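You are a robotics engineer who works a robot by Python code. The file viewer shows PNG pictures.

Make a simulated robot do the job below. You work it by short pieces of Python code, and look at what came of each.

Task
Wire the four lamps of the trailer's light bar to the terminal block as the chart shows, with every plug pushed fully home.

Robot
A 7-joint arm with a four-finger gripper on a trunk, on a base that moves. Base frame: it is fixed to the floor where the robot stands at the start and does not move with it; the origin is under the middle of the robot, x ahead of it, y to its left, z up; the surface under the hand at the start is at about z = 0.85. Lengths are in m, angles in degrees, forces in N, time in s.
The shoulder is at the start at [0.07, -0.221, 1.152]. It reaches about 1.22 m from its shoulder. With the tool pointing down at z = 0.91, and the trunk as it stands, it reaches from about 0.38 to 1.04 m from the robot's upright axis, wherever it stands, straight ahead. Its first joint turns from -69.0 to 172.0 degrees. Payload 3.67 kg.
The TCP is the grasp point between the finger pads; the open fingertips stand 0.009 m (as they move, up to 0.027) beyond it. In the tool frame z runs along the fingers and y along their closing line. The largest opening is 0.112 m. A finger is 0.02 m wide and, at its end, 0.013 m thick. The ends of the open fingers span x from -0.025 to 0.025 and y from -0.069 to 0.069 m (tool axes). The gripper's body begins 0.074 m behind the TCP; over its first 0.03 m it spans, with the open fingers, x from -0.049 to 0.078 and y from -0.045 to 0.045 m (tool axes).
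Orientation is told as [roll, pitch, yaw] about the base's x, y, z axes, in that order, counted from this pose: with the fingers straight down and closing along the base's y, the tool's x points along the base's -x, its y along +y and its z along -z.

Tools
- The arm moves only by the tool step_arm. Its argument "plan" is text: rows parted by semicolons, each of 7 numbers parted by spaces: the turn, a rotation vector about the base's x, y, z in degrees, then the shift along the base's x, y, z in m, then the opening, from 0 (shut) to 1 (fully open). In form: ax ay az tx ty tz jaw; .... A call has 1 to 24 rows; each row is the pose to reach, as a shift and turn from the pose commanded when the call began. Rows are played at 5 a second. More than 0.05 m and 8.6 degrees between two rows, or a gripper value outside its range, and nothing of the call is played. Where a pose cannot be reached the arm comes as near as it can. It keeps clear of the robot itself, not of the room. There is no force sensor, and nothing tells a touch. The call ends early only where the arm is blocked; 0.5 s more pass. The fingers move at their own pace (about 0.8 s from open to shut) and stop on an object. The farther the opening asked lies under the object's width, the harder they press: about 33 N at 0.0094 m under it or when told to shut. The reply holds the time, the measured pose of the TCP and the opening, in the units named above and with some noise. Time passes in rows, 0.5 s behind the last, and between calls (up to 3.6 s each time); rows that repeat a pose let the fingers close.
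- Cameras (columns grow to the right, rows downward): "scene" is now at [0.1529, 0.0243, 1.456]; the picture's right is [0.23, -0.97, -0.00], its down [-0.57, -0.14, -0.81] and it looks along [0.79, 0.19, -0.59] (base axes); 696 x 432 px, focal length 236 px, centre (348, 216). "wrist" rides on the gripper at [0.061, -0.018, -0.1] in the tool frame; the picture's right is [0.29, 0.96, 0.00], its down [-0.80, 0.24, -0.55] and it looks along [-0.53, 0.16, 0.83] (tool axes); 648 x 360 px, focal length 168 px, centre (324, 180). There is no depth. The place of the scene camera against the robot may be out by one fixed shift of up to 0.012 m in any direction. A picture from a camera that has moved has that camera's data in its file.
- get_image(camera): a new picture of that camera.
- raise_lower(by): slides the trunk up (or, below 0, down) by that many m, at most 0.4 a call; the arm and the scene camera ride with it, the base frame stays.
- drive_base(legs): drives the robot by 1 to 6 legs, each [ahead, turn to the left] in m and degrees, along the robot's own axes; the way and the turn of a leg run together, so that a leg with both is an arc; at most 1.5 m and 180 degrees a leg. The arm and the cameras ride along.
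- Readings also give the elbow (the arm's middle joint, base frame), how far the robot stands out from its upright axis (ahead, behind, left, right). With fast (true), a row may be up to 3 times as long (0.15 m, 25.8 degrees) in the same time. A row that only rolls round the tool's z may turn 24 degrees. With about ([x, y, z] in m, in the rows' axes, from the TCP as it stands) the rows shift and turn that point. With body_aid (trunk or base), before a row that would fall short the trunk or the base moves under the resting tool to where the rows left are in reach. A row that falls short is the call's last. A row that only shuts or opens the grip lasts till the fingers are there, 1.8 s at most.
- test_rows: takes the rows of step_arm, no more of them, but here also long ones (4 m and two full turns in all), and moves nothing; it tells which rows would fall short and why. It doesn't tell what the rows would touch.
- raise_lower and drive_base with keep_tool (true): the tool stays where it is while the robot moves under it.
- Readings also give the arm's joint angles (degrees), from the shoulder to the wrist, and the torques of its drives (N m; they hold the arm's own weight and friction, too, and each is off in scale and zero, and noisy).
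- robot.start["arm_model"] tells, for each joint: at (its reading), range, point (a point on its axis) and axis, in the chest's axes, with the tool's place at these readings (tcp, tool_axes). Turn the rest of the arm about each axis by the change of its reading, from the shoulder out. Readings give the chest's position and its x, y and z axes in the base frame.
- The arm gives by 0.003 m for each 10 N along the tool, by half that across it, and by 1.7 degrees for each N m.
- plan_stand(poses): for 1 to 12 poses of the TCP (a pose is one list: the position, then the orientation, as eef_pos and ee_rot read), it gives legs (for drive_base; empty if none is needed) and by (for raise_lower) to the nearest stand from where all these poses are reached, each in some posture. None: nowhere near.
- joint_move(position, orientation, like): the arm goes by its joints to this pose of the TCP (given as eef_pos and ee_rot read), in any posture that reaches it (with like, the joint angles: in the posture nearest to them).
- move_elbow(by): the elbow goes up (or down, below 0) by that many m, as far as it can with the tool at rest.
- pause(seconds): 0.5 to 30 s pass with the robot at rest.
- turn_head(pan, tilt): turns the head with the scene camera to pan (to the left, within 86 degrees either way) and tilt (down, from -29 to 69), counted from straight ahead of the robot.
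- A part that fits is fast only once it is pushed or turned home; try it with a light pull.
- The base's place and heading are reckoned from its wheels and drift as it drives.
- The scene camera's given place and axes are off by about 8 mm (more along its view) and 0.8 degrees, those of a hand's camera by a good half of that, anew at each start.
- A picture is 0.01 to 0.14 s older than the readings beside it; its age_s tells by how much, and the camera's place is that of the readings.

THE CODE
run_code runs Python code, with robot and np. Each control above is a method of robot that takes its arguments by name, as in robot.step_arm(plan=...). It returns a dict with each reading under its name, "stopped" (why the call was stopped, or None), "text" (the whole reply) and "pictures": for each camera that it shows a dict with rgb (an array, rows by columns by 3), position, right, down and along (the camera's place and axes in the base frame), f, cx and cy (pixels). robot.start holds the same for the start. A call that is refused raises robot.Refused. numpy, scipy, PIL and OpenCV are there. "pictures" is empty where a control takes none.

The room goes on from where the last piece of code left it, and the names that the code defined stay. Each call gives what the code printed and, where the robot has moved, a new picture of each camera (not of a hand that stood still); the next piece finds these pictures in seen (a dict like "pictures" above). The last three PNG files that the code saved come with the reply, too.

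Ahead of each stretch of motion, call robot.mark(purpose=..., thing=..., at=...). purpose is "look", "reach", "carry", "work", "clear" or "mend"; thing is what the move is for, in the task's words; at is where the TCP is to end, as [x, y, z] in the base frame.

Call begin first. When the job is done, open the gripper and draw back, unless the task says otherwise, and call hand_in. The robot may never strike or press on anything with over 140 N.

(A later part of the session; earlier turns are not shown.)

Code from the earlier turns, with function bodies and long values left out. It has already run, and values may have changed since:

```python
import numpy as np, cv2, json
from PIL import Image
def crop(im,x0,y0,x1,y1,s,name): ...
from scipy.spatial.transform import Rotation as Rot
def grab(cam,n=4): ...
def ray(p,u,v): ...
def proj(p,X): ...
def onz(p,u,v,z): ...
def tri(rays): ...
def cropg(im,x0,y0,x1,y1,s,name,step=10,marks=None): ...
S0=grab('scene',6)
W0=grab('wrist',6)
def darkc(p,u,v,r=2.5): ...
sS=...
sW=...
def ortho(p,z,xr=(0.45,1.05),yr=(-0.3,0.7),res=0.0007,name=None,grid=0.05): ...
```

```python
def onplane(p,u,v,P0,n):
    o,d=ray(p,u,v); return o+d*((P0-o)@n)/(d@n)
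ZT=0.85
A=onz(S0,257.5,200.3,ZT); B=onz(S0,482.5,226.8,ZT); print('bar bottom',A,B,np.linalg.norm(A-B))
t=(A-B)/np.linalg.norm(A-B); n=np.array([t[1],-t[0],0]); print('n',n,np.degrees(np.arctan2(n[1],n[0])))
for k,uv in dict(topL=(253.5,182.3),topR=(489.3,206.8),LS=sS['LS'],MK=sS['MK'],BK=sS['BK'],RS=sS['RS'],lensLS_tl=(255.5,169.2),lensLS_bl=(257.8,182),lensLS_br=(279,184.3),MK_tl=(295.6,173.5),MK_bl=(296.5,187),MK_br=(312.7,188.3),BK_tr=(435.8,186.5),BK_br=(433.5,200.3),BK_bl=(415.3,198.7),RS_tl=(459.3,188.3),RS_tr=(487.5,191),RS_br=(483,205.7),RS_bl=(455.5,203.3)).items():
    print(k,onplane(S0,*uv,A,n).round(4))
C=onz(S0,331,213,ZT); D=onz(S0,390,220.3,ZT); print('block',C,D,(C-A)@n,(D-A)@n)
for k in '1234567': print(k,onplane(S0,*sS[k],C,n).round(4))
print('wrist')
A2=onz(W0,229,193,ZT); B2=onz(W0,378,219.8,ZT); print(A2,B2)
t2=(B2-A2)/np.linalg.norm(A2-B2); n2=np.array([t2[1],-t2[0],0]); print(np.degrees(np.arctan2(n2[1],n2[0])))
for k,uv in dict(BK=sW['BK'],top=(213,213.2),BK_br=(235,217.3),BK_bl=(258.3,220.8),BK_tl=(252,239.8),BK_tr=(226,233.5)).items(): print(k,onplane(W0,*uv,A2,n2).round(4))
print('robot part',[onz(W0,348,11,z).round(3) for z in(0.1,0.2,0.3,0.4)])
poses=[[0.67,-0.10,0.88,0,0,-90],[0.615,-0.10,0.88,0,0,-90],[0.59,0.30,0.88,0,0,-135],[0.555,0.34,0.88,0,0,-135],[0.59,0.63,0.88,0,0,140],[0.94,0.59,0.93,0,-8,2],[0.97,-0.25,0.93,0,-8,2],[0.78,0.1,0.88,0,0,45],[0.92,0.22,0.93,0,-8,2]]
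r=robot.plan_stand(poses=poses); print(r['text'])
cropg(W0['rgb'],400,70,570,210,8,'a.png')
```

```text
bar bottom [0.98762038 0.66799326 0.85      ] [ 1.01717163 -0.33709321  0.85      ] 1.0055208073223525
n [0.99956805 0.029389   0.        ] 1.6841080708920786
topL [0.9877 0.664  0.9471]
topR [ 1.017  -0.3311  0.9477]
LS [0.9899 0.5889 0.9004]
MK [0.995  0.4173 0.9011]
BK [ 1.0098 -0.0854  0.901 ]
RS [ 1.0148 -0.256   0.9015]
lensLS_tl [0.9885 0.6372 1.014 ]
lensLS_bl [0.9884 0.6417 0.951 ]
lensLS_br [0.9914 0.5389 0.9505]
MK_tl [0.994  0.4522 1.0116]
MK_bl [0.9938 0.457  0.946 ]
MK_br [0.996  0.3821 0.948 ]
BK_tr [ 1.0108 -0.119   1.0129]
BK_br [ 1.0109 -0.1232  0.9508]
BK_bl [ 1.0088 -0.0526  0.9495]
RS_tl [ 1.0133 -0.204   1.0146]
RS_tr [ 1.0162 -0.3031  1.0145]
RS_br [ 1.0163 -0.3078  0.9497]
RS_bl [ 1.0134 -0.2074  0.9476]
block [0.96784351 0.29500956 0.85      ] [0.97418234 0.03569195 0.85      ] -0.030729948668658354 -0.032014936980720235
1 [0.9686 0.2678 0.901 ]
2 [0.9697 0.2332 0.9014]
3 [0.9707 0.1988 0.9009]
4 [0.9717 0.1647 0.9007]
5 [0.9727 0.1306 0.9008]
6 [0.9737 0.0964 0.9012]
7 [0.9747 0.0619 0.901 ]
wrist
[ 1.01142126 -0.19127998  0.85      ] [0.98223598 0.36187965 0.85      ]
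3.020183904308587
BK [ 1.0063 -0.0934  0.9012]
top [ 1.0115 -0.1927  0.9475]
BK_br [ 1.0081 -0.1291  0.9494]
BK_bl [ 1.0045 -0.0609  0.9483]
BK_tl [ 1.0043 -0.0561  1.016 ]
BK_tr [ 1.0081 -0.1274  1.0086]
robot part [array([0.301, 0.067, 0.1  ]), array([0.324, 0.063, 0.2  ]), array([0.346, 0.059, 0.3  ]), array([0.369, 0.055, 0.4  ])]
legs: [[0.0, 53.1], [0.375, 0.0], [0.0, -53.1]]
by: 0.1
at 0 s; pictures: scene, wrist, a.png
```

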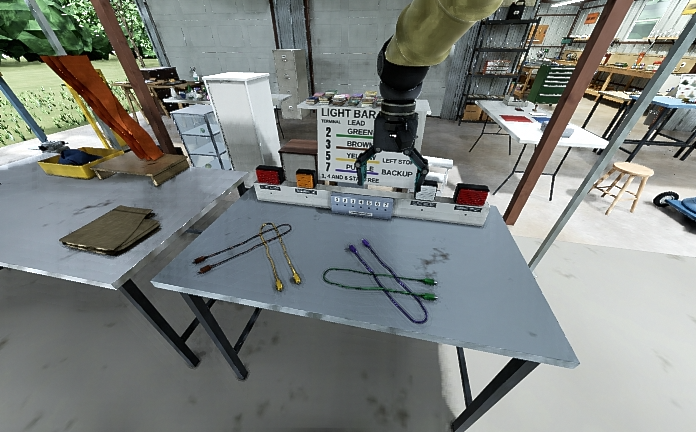

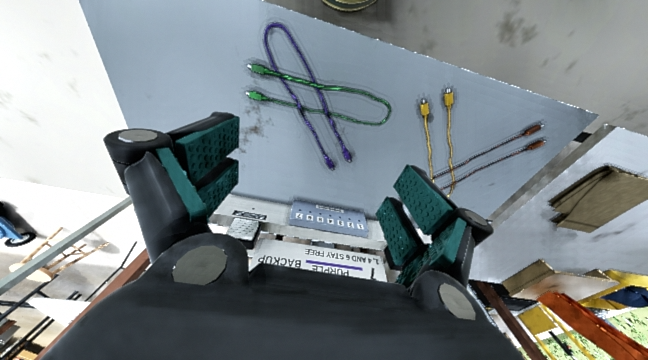

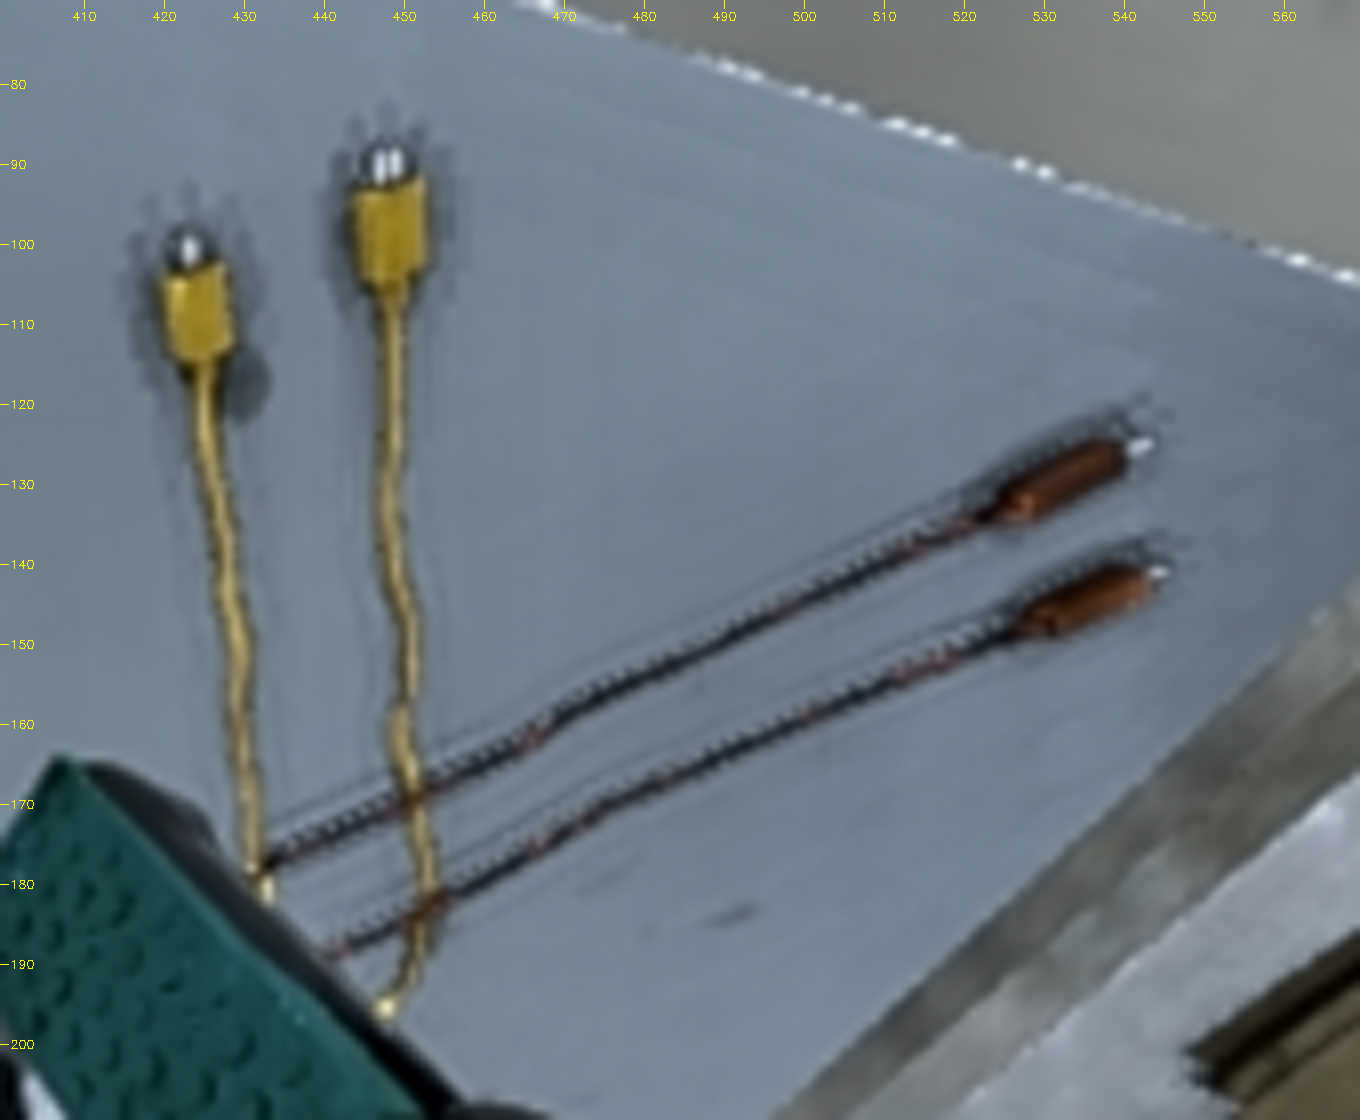

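```python
AM=robot.start['arm_model']
def fk(q):
    T=np.eye(4)
    pts=[]
    for i in range(7):
        a=np.array(AM['axis'][i]);a/=np.linalg.norm(a);p=np.array(AM['point'][i])
        pts.append(T[:3,:3]@p+T[:3,3])
        R=Rot.from_rotvec(a*np.radians(q[i]-AM['at'][i])).as_matrix()
        Ti=np.eye(4);Ti[:3,:3]=R;Ti[:3,3]=p-R@p;T=T@Ti
    return T[:3,:3]@np.array(AM['tcp'])+T[:3,3],T[:3,:3]@np.array(AM['tool_axes']).T,pts
R0=np.diag([-1.,1,-1])
def Rtool(rpy): return Rot.from_euler('xyz',rpy,degrees=True).as_matrix()@R0
def rpy_of(R): return Rot.from_matrix(R@R0.T).as_euler('xyz',degrees=True)
print('legs',onz(S0,243,378,0),onz(S0,196,365,0),onz(S0,470,425,0), 'top corners',onz(S0,151,281,.85),onz(S0,579,362,.85),onz(S0,495,206,.85))
print(Rtool([0,-10,0])[:,2])
from scipy.optimize import least_squares
rng=np.array(AM['range'],float)
def ik(p,R,q0,w=0.002):
    def f(q):
        a,b,_=fk(q); return np.r_[(a-p)*10,Rot.from_matrix(b@R.T).as_rotvec()*3,w*np.radians(q-q0)]
    s=least_squares(f,np.clip(q0,rng[:,0]+1e-3,rng[:,1]-1e-3),bounds=(rng[:,0],rng[:,1]),max_nfev=60)
    return s.x,np.linalg.norm(s.fun[:6])
keys=dict(b2=[0.56,0.585,0.88,0,-10,140],T3=[0.935,0.195,0.925,0,-10,2],b1=[0.595,0.63,0.88,0,-10,140],MK=[0.96,0.415,0.925,0,-10,2],y1=[0.60,0.305,0.88,0,-10,-135],T5=[0.935,0.127,0.925,0,-10,2],y2=[0.56,0.345,0.88,0,-10,-135],LS=[0.955,0.587,0.925,0,-10,2],g2=[0.615,-0.10,0.88,0,-10,-90],T2=[0.935,0.23,0.925,0,-10,2],g1=[0.675,-0.10,0.88,0,-10,-90],RS=[0.98,-0.26,0.925,0,-10,2],p1=[0.785,0.095,0.88,0,-10,45])
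for st in [(0.225,0.30,0,0.1),(0.15,0.2,30,0.1),(0.12,0.16,50,0.1),(0.12,0.16,50,0.0),(0.1,0.22,45,0.0),(0.16,0.3,20,0.0),(0.16,0.3,20,0.1)]:
    Rb=Rot.from_euler('z',st[2],degrees=True).as_matrix(); c=np.array([st[0],st[1],1.1516+st[3]])
    print(st); q=np.array(AM['at'])
    for k,v in keys.items():
        p=Rb.T@(np.array(v[:3])-c); R=Rb.T@Rtool(v[3:])
        q0=q.copy(); q0[6]=np.clip(np.degrees(np.arctan2(p[1]+.22,p[0]-.07))-(v[5]-st[2]),-170,170)
        q,e=ik(p,R,q0); print('  ',k,q.round(0),round(e,3))
```

```text
legs [0.52533169 0.69432099 0.        ] [0.52132145 0.98782041 0.        ] [ 0.59977991 -0.462046    0.        ] top corners [0.47976796 0.74187815 0.85      ] [ 0.51995556 -0.44791064  0.85      ] [ 1.19644085 -0.42663629  0.85      ]
[ 0.17364818  0.         -0.98480775]
(0.225, 0.3, 0, 0.1)
   b2 [124. -23.  53. 117. -66. -24. -27.] 0.0
   T3 [132.  -1.  12. 112. -42. -14.  46.] 0.0
   b1 [119. -22.  54. 109. -62. -31. -34.] 0.0
   MK [126. -12.  27.  97. -44. -28.  62.] 0.0
   y1 [139. -23.  26. 136.  -3.  -7. 172.] 0.183
   T5 [133.  -3.   3. 113.  -1. -10.   4.] 0.0
   y2 [139. -23.  31. 137.   1.  -6. 172.] 0.381
   LS [122. -23.  34.  81. -40. -38.  65.] 0.0
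   g2 [131.   5. -21. 144. -12.  15.  84.] 0.0
   T2 [133. -11.   9. 111.  -5. -12.  17.] 0.0
   g1 [132.   6. -18. 137.   2.   8.  72.] 0.0
   RS [130.  25. -15.  94.   3. -24. -33.] 0.0
   p1 [132.   8.   3. 130.  -1.   4. -48.] 0.0
(0.15, 0.2, 30, 0.1)
   b2 [130. -17.  27. 115.  -3. -13. -77.] 0.0
   T3 [134.   9. -12. 114.  -1. -10.  14.] 0.0
   b1 [128. -17.  26. 107.  -3. -19. -79.] 0.0
   MK [128.  -4.  -2.  98.  -2. -21.  33.] 0.0
   y1 [134. -11.   9. 135.   7.  -8. 172.] 0.0
   T5 [136.  14. -17. 116.   4.  -8.   2.] 0.0
   y2 [135. -16.  14. 135.  14.  -8. 172.] 0.0
   LS [121. -14.   3.  80.  -3. -33.  44.] 0.0
   g2 [142.  33. -37. 144.  30.  15.  43.] 0.274
   T2 [133.   4. -12. 113.  16. -11.   2.] 0.0
   g1 [138.  26. -37. 142.  10.  12.  67.] 0.0
   RS [157.  50. -40. 100. -32. -22.  -3.] 0.0
   p1 [138.  23. -17. 133. -16.   8. -28.] 0.0
(0.12, 0.16, 50, 0.1)
   b2 [129.  -1.  14. 119.  -3. -10. -77.] 0.0
   T3 [140.  25. -29. 117.  -1.  -8.  11.] 0.0
   b1 [127.  -1.  14. 111.  -2. -15. -79.] 0.0
   MK [130.  12. -16. 102.  -1. -19.  31.] 0.0
   y1 [133.   5.  -6. 139.   5.  -4. 172.] 0.0
   T5 [144.  29. -35. 119.   4.  -6.   0.] 0.0
   y2 [133.  -0.  -0. 139.  13.  -4. 172.] 0.0
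   LS [122.   1. -12.  86.   6. -30.  36.] 0.0
   g2 [169.  49. -70. 144.  43.  20.  22.] 0.287
   T2 [137.  19. -28. 116.  21.  -9.  -6.] 0.0
   g1 [152.  41. -61. 142.  10.  13.  62.] 0.0
   RS [169.  51. -73. 100.   9. -20. -39.] 0.0
   p1 [149.  37. -39. 135. -19.  10. -29.] 0.0
(0.12, 0.16, 50, 0.0)
   b2 [140.   1.  15. 121.  -2. -18. -77.] 0.0
   T3 [150.  19. -33. 118.  -1. -17.  11.] 0.0
   b1 [138.  -0.  14. 114.   1. -23. -80.] 0.0
   MK [139.  10. -17. 103.  -2. -26.  30.] 0.0
   y1 [148.   3.  -8. 142.   5. -16. 172.] 0.0
   T5 [153.  22. -40. 120.   4. -16.   0.] 0.0
   y2 [148.  -3.  -1. 142.  13. -16. 172.] 0.0
   LS [130.   0. -13.  87.   6. -36.  36.] 0.0
   g2 [158.  28. -71. 144.  34.  -6.  33.] 0.53
   T2 [146.  13. -33. 117.  19. -18.  -3.] 0.0
   g1 [159.  26. -68. 144.  32.  -2.  39.] 0.09
   RS [166.  41. -75. 101.  19. -29. -46.] 0.0
   p1 [163.  29. -45. 138.   7.  -2. -54.] 0.0
(0.1, 0.22, 45, 0.0)
   b2 [141.   1.  16. 124.  -2. -17. -82.] 0.0
   T3 [149.  21. -32. 116.  -1. -18.   7.] 0.0
   b1 [139.   0.  15. 117.  -0. -22. -84.] 0.0
   MK [139.  10. -16. 102.  -3. -26.  26.] 0.0
   y1 [148.   4. -10. 142.  -1. -15. 170.] 0.0
   T5 [152.  24. -38. 116.   0. -18.  -1.] 0.0
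   y2 [148.  -0.  -3. 143.   6. -15. 172.] 0.0
   LS [131.   1. -10.  88.   2. -35.  35.] 0.0
   g2 [161.  28. -71. 144.  32.  -1.  30.] 0.175
   T2 [145.  14. -32. 115.  18. -20.  -7.] 0.0
   g1 [158.  27. -67. 140.  13.  -3.  54.] 0.0
   RS [166.  44. -70.  94.  10. -32. -40.] 0.0
   p1 [162.  31. -44. 134.   2.  -5. -54.] 0.0
(0.16, 0.3, 20, 0.0)
   b2 [144. -14.  35. 124.  -2. -17. -83.] 0.0
   T3 [144.   7. -10. 115.  -2. -19.   7.] 0.0
   b1 [141. -15.  34. 117.  -2. -22. -83.] 0.0
   MK [138.  -5.   3. 102.  -4. -27.  27.] 0.0
   y1 [149.  -9.  11. 142.  -2. -15. 170.] 0.0
   T5 [145.  11. -15. 116.  -1. -18.  -0.] 0.0
   y2 [150. -13.  18. 143.   5. -15. 172.] 0.0
   LS [133. -15.   9.  87.  -5. -36.  39.] 0.0
   g2 [151.  18. -46. 144.  31.  -1.  31.] 0.131
   T2 [142.  -1. -12. 114.  18. -20.  -7.] 0.0
   g1 [149.  16. -43. 139.  13.  -4.  54.] 0.0
   RS [146.  34. -40.  93.   9. -33. -40.] 0.0
   p1 [151.  21. -19. 134.   2.  -6. -55.] 0.0
(0.16, 0.3, 20, 0.1)
   b2 [133. -19.  30. 122.  -4.  -8. -83.] 0.0
   T3 [134.   9.  -9. 114.  -2. -10.   7.] 0.0
   b1 [131. -19.  30. 114.  -6. -14. -81.] 0.0
   MK [129.  -6.   2. 100.  -4. -19.  28.] 0.0
   y1 [134. -12.   9. 139.  -1.  -4. 170.] 0.0
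   T5 [135.  14. -13. 114.   0.  -9.  -1.] 0.0
   y2 [135. -17.  15. 140.   5.  -3. 172.] 0.0
   LS [125. -17.   7.  86.  -4. -29.  39.] 0.0
   g2 [138.  27. -39. 143.  -1.  15.  66.] 0.0
   T2 [133.   5.  -7. 113.  -0. -10.   9.] 0.0
   g1 [137.  25. -36. 136.   3.   7.  65.] 0.0
   RS [140.  41. -33.  91.   4. -25. -37.] 0.0
   p1 [138.  26. -15. 131.  -1.   4. -53.] 0.0
at 0 s; pictures: none, as the robot has not moved
```

```python
def rows_text(poses,p0,R0c):
    out=[]
    for p,R,j in poses:
        rv=Rot.from_matrix(R@R0c.T).as_rotvec(degrees=True); d=np.array(p)-p0
        out.append('%.3f %.3f %.3f %.5f %.5f %.5f %.4f'%(*rv,*d,j))
    return '; '.join(out)
p0=np.array(robot.start['eef_pos']);Rc=Rtool(robot.start['ee_rot'])
st=(0.10,0.414,20); Rb=Rot.from_euler('z',st[2],degrees=True).as_matrix(); c=np.array([st[0],st[1],0])
def eq(v): return (Rb.T@(np.array(v[:3])-c),Rb.T@Rtool(v[3:]),0.3)
def up(v,h=0.1): w=list(v); w[2]+=h; return w
for seq in (['b2','T3'],['b1','MK'],['y1','T5'],['y2','LS'],['g2','T2'],['g1','RS'],['p1']):
    ps=[]
    for k in seq: ps+= [eq(up(keys[k])),eq(keys[k])]
    r=robot.test_rows(plan=rows_text(ps,p0,Rc)); print(seq,r['text'])
```

```text
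['b2', 'T3'] every row is in reach
['b1', 'MK'] every row is in reach
['y1', 'T5'] every row is in reach
['y2', 'LS'] would fall short: row 1, 2 (row 1: joint 4 at its end (1 is at the shoulder); short by 0.005 m and 1.0 degrees; another posture of the arm reaches the last pose; with body_aid the robot looks for a place from which the rows are in reach)
['g2', 'T2'] every row is in reach
['g1', 'RS'] every row is in reach
['p1'] every row is in reach
at 0 s; pictures: scene, wrist
```

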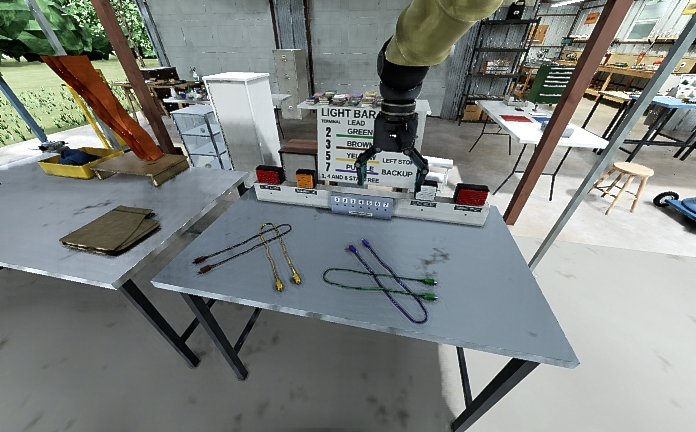

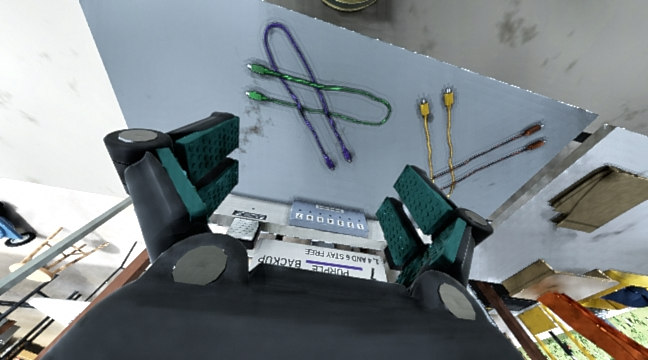

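```python
st=(0.065,0.41,20); Rb=Rot.from_euler('z',st[2],degrees=True).as_matrix(); c=np.array([st[0],st[1],0])
ok=True
for seq in (['b2','T3'],['b1','MK'],['y1','T5'],['y2','LS'],['g2','T2'],['g1','RS'],['p1']):
    ps=[]
    for k in seq: ps+= [eq(up(keys[k])),eq(keys[k])]
    r=robot.test_rows(plan=rows_text(ps,p0,Rc)); print(seq,r['text']); ok&=('every row' in r['text'])
if ok:
    a=np.degrees(np.arctan2(st[1],st[0])); d=np.hypot(st[0],st[1])
    robot.mark(purpose='reach',thing='brown lead (stand from which all plugs and sockets are in reach)',at=list(c+Rb@p0))
    r=robot.drive_base(legs=[[0,a],[d,0],[0,st[2]-a]]); print(r['text'])
```

```text
['b2', 'T3'] every row is in reach
['b1', 'MK'] every row is in reach
['y1', 'T5'] every row is in reach
['y2', 'LS'] every row is in reach
['g2', 'T2'] every row is in reach
['g1', 'RS'] every row is in reach
['p1'] every row is in reach
time: 8.7
eef_pos: [0.6494, 0.6627, 1.2081]
ee_rot: [0.1, -0.1, 20.1]
finger_gap: 0.1121
joint angles: [164.1, -6.5, 24.3, 102.9, -0.8, -60.0, 25.5]
joint torques: [27.45, 16.47, 1.74, -22.52, -0.11, -0.18, -0.35]
elbow: [0.3472, 0.3514, 1.636]
trunk travel left (down, up): [-0.6, 0.24]
robot x, y, heading: [0.0684, 0.4065, 20.1]
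stands out: [0.701, 0.28, 0.3, 0.3]
chest position: [0.0666, 0.4063, 1.1517]
chest axes: [[0.9388, 0.3445, -0.0002], [-0.3445, 0.9388, -0.0002], [0.0001, 0.0002, 1.0]]
head pan, tilt: [13.3, 36.0]
at 9 s; pictures: scene, wrist
```

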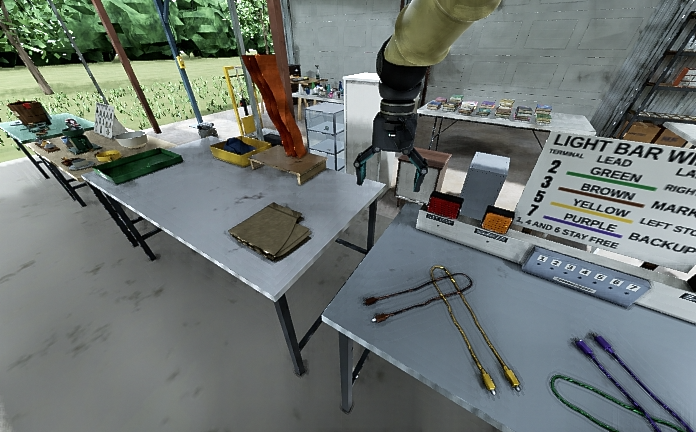

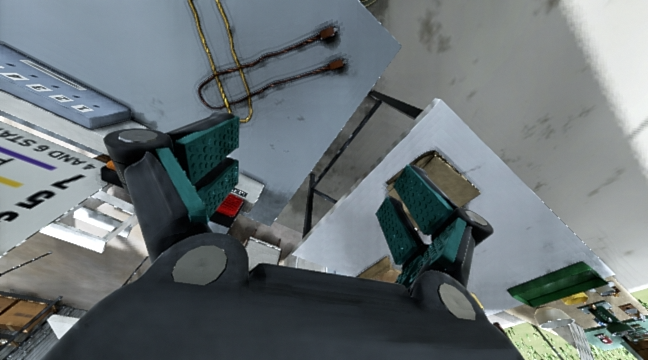

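```python
S1=grab('scene',4); W1=grab('wrist',4); r1=r
print(S1['r'])
robot.mark(purpose='look',thing='chart and light bar',at=list(r['eef_pos']))
r=robot.turn_head(pan=-28,tilt=42); print(r['text'])
S2=grab('scene',4)
cropg(S1['rgb'],405,120,696,320,5,'a.png',step=20)
cropg(W1['rgb'],180,10,360,130,8,'b.png')
```

```text
{'stopped': None, 'text': 'taken', 'taken': ''}
time: 10.2
eef_pos: [0.6492, 0.6629, 1.2082]
ee_rot: [0.1, -0.1, 20.2]
finger_gap: 0.1121
joint angles: [164.1, -6.5, 24.2, 102.9, -0.8, -60.0, 25.5]
joint torques: [27.3, 17.86, 1.64, -22.12, -0.07, -0.03, -0.27]
elbow: [0.3472, 0.3514, 1.636]
trunk travel left (down, up): [-0.6, 0.24]
robot x, y, heading: [0.0684, 0.4065, 20.1]
stands out: [0.7, 0.28, 0.3, 0.3]
chest position: [0.0666, 0.406, 1.1517]
chest axes: [[0.9384, 0.3455, -0.0001], [-0.3455, 0.9384, 0.0001], [0.0001, -0.0001, 1.0]]
head pan, tilt: [-28.0, 42.0]
at 10 s; pictures: scene, wrist, a.png, b.png
```

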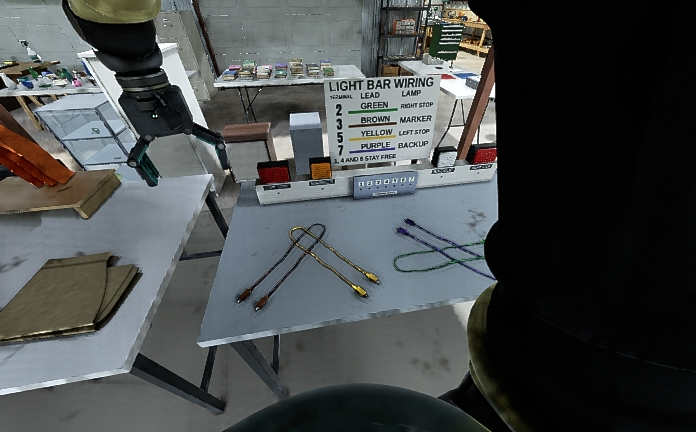

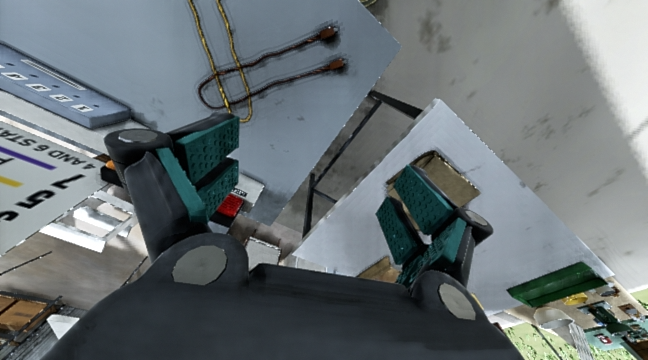

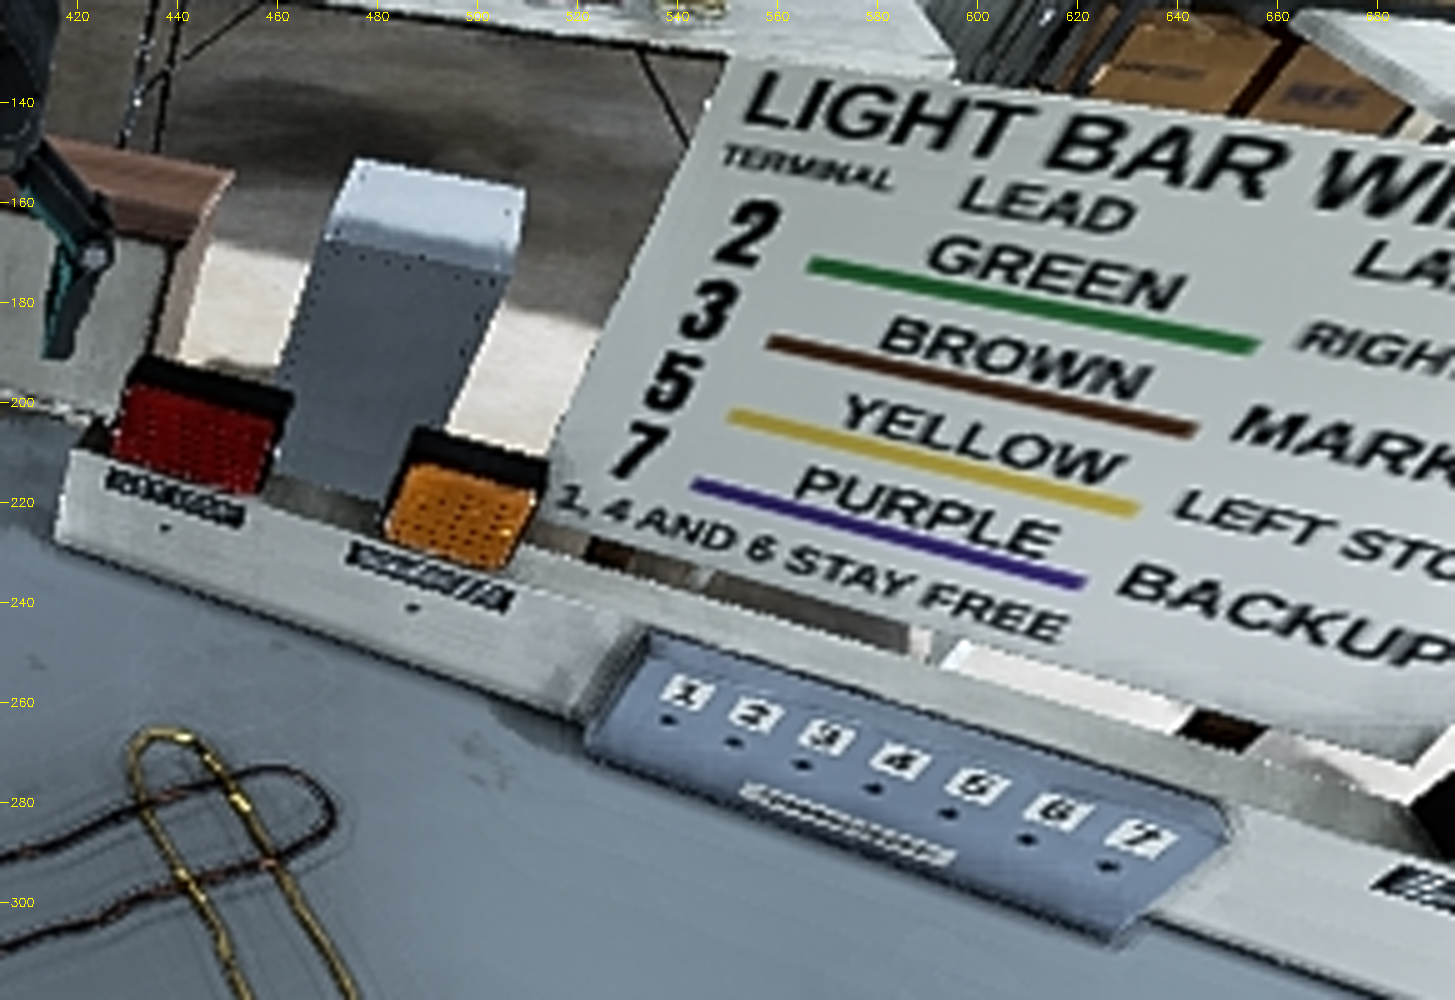

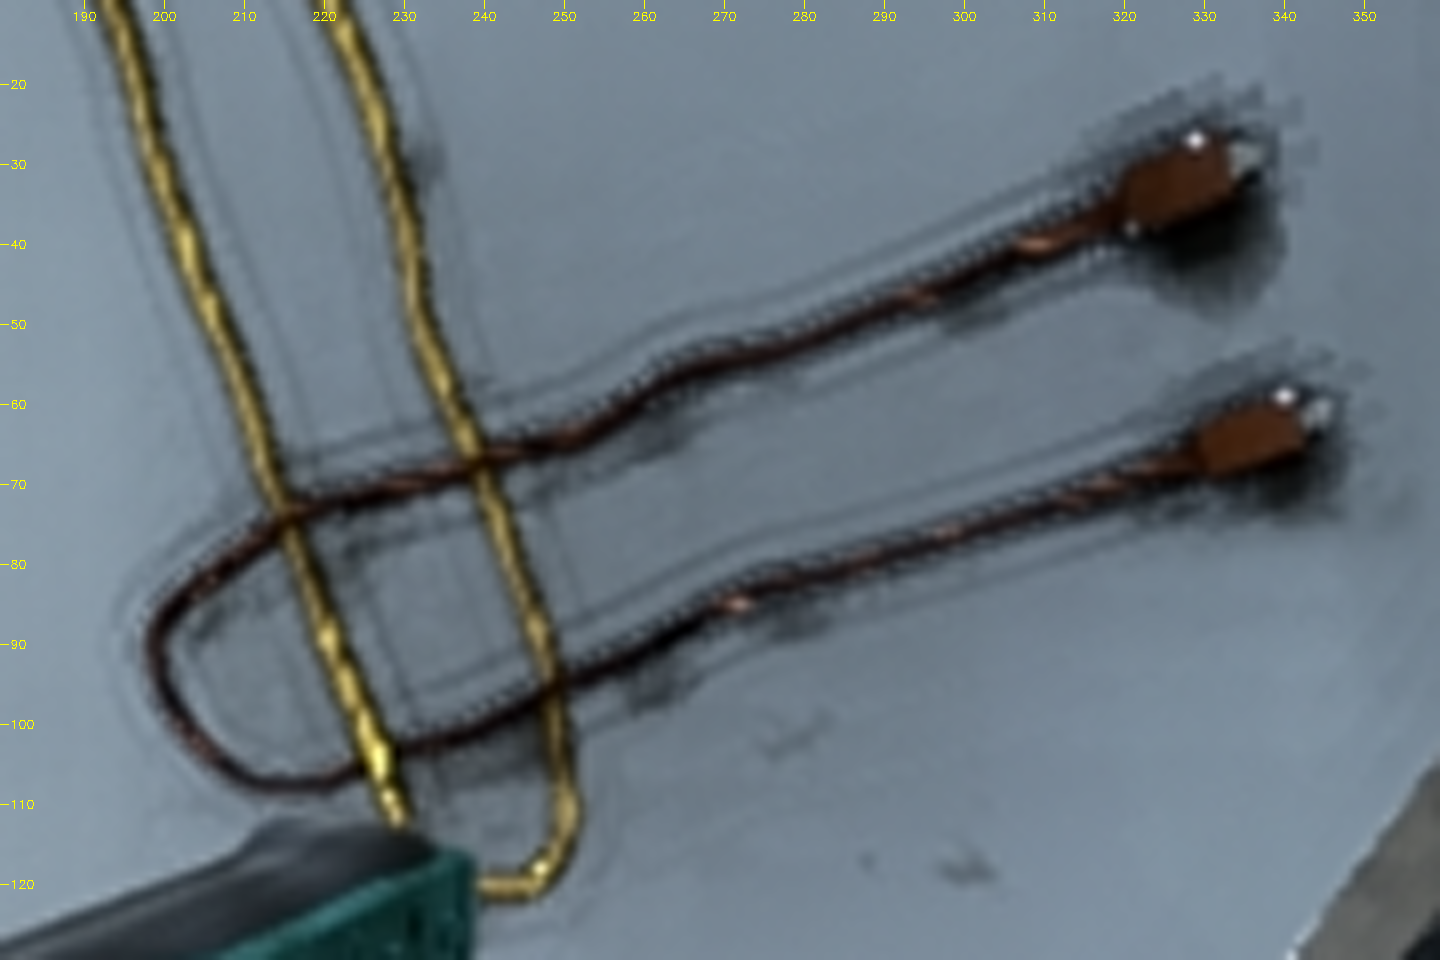

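```python
def camR(p): 
    M=np.array([p['right'],p['down'],p['along']]).T
    U,_,Vt=np.linalg.svd(M); return U@Vt
for W,rr in ((W0,robot.start),(W1,r1),(seen['wrist'],r)):
    Rt=Rtool(rr['ee_rot']); print(Rt.T@(W['position']-rr['eef_pos']),(Rt.T@camR(W)).round(4).tolist(),W['position'])
cropg(S2['rgb'],245,65,505,215,5.5,'a.png',step=20)
ortho(W1,0.862,xr=(0.48,1.02),yr=(0.2,0.76),res=0.0005,name='b.png')
ortho(S2,0.858,xr=(0.45,1.05),yr=(-0.2,0.76),res=0.0007,name='c.png')
```

```text
[ 0.06136867 -0.01800714 -0.0992    ] [[0.2894, -0.7967, -0.5306], [0.9572, 0.2418, 0.159], [0.0016, -0.5539, 0.8326]] [0.5732 0.0207 1.3075]
[ 0.06131862 -0.01800227 -0.09893874] [[0.2884, -0.7984, -0.5285], [0.9575, 0.2405, 0.1592], [-0.0, -0.552, 0.8339]] [0.5979 0.6245 1.3069]
[ 0.06147863 -0.01795424 -0.09893894] [[0.2877, -0.7985, -0.5289], [0.9577, 0.24, 0.1586], [0.0003, -0.5521, 0.8338]] [0.5976 0.6246 1.307 ]
at 10 s; pictures: a.png, b.png, c.png
```

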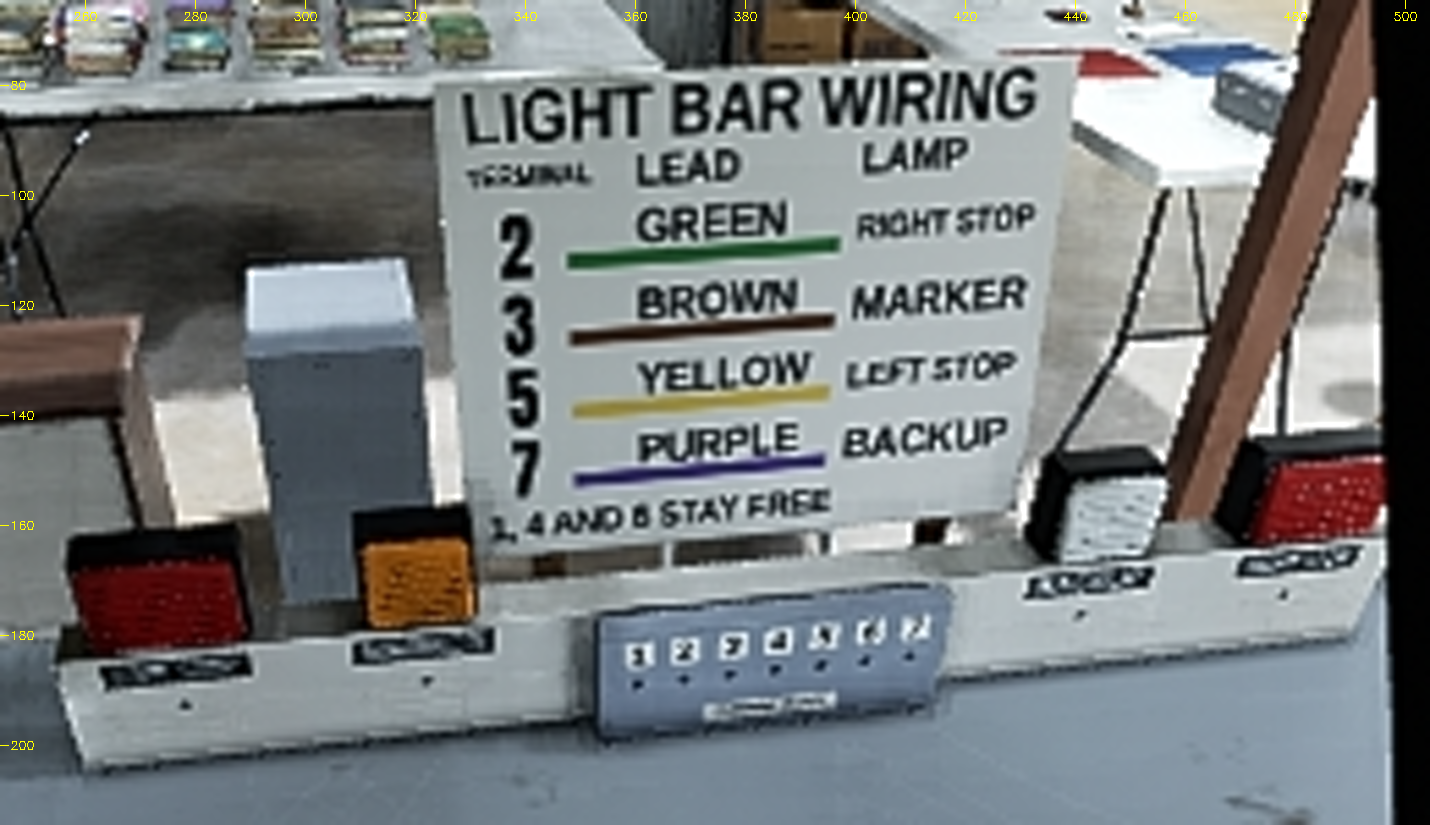

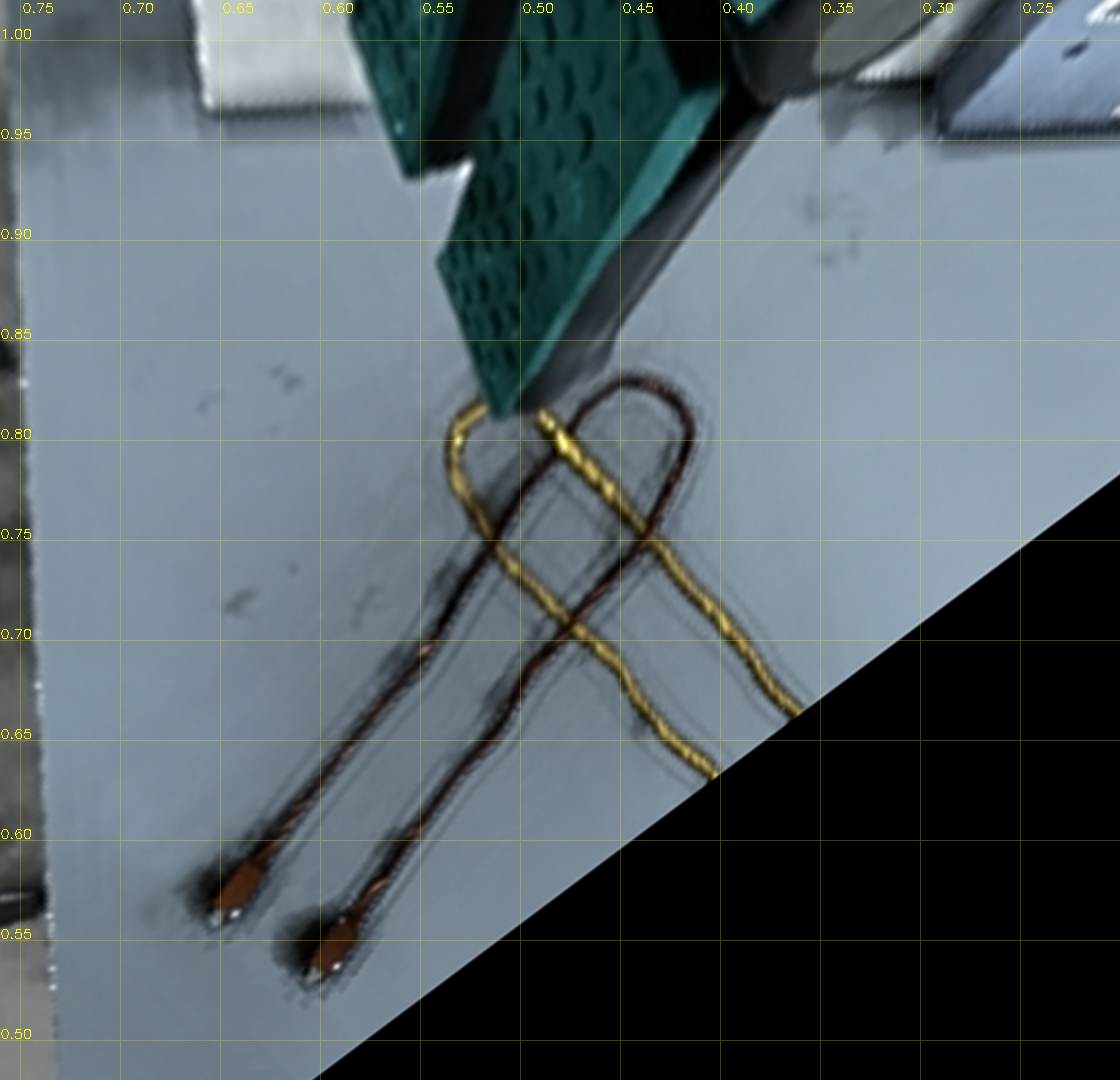

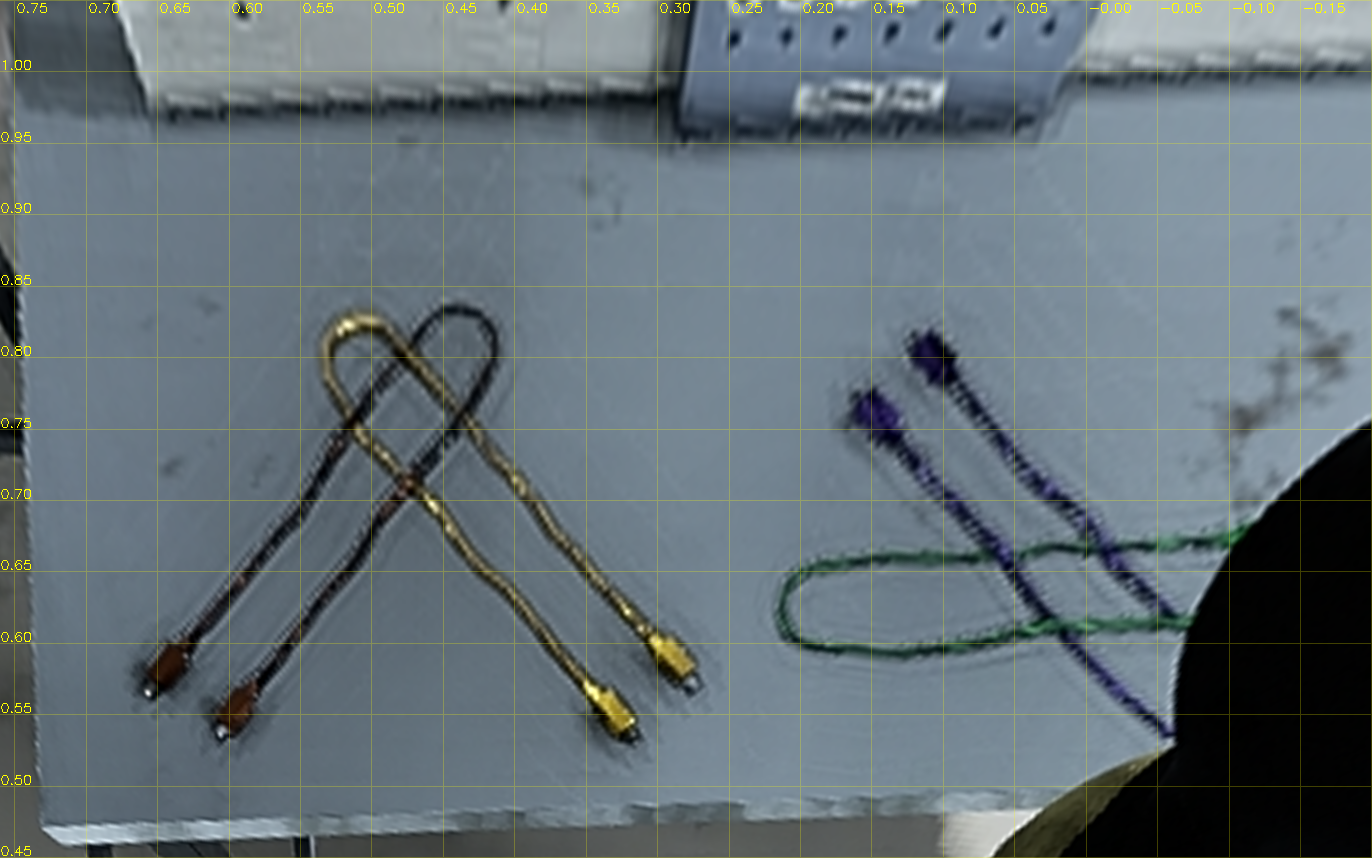

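```python
from scipy.interpolate import PchipInterpolator
VIEWS={'W0':W0,'W1':W1,'W1b':dict(seen['wrist'])}
class St: pass
C=St(); C.p=np.array([0.6493,0.6628,1.2082]); C.rpy=np.array([0.05,-0.05,20.15]); C.j=1.0
LOG=[]
def path(wps,vmax=0.04,wmax=7.5,ease=True,hold=0,nmin=1):
    # wps: list of [x,y,z,roll,pitch,yaw,jaw]; smooth path from the commanded pose
    W=np.array([np.r_[C.p,C.rpy,C.j]]+[list(w) for w in wps],float)
    seg=np.maximum(np.maximum(np.linalg.norm(np.diff(W[:,:3],axis=0),axis=1)/vmax,np.linalg.norm(np.diff(W[:,3:6],axis=0),axis=1)/wmax),1e-3)
    s=np.r_[0,np.cumsum(seg)]; f=PchipInterpolator(s,W,axis=0)
    ss=np.linspace(0,s[-1],600); D=f(ss)
    dl=np.maximum(np.maximum(np.linalg.norm(np.diff(D[:,:3],axis=0),axis=1)/vmax,np.linalg.norm(np.diff(D[:,3:6],axis=0),axis=1)/wmax),1e-7)
    L=np.r_[0,np.cumsum(dl)]; T=L[-1]
    if ease and T>2.2:
        n=int(np.ceil(T+1.0)); w=np.ones(n); w[0]=0.5; w[-1]=0.4; w[-2]=0.85
        while T/w.sum()>1.05: w=np.insert(w,1,1.0)
    else:
        n=max(int(np.ceil(T)),nmin); w=np.ones(n)
    u=np.cumsum(w)/w.sum()*T
    rows=[f(np.interp(x,L,ss)) for x in u]; rows[-1]=W[-1]
    return rows+[W[-1]]*hold
def play(rows,test=False,**kw):
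    out=None
    for i in range(0,len(rows),24):
        ch=rows[i:i+24]
        txt=rows_text([(w[:3],Rtool(w[3:6]),float(np.clip(w[6],0,1))) for w in ch],C.p,Rtool(C.rpy))
        if test: return robot.test_rows(plan=txt)['text']
        out=robot.step_arm(plan=txt,**kw)
        C.p=np.array(ch[-1][:3]);C.rpy=np.array(ch[-1][3:6]);C.j=float(ch[-1][6])
        LOG.append((np.array(ch[-1]),{k:v for k,v in out.items() if k!='pictures'}))
        if out['stopped']: print('STOPPED',out['stopped'],out['text']); break
    return out
def brief(r):
    print('t',r['time'],'pos',r['eef_pos'],'rot',r['ee_rot'],'gap',r['finger_gap'],'err mm',((np.array(r['eef_pos'])-C.p)*1000).round(1),'q',r['joint angles'],'tau',r['joint torques'],'stop',r['stopped'])
def go(wps,name=None,**kw):
    rows=path(wps,**kw); r=play(rows); print(len(rows),'rows'); brief(r)
    if name: snap(name,r)
    return r
def snap(name,r=None,n=3):
    v=grab('wrist',n); v['read']=r and {k:x for k,x in r.items() if k!='pictures'}; VIEWS[name]=v; return v
robot.mark(purpose='reach',thing='brown lead, first plug',at=[0.553,0.589,0.883])
wa=[0.60,0.61,1.06,0,-4,80,0.7]; wb=[0.562,0.582,0.96,0,-8,142,0.36]
print(play(path([wa,wb]),test=True))
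r=go([wa],'A1'); SA1=grab('scene',3)
r=go([wb],'A2'); SA2=grab('scene',3)
Image.fromarray(VIEWS['A1']['rgb'].astype(np.uint8)).resize((1296,720),Image.LANCZOS).save('a.png')
Image.fromarray(VIEWS['A2']['rgb'].astype(np.uint8)).resize((1296,720),Image.LANCZOS).save('b.png')
cropg(np.hstack([SA1['rgb'][100:330,120:320],SA2['rgb'][100:330,120:320]]),0,0,400,230,4,'c.png',step=0)
```

```text
every row is in reach
9 rows
t 12.8 pos [0.5983, 0.6087, 1.0604] rot [0.0, -4.1, 80.2] gap 0.0778 err mm [-1.7 -1.3  0.4] q [155.5, 5.6, 31.8, 121.9, -24.4, -38.5, -13.7] tau [28.02, 7.43, 9.01, -16.39, -0.11, 0.06, -0.25] stop None
10 rows
t 15.6 pos [0.5633, 0.5803, 0.9599] rot [-0.2, -8.0, 142.1] gap 0.04 err mm [ 1.3 -1.7 -0.1] q [140.1, 16.7, 38.4, 127.7, -48.4, -37.3, -55.7] tau [32.0, 1.18, 15.34, -10.36, 0.0, 0.11, -0.25] stop None
at 16 s; pictures: scene, wrist, a.png, b.png, c.png
```

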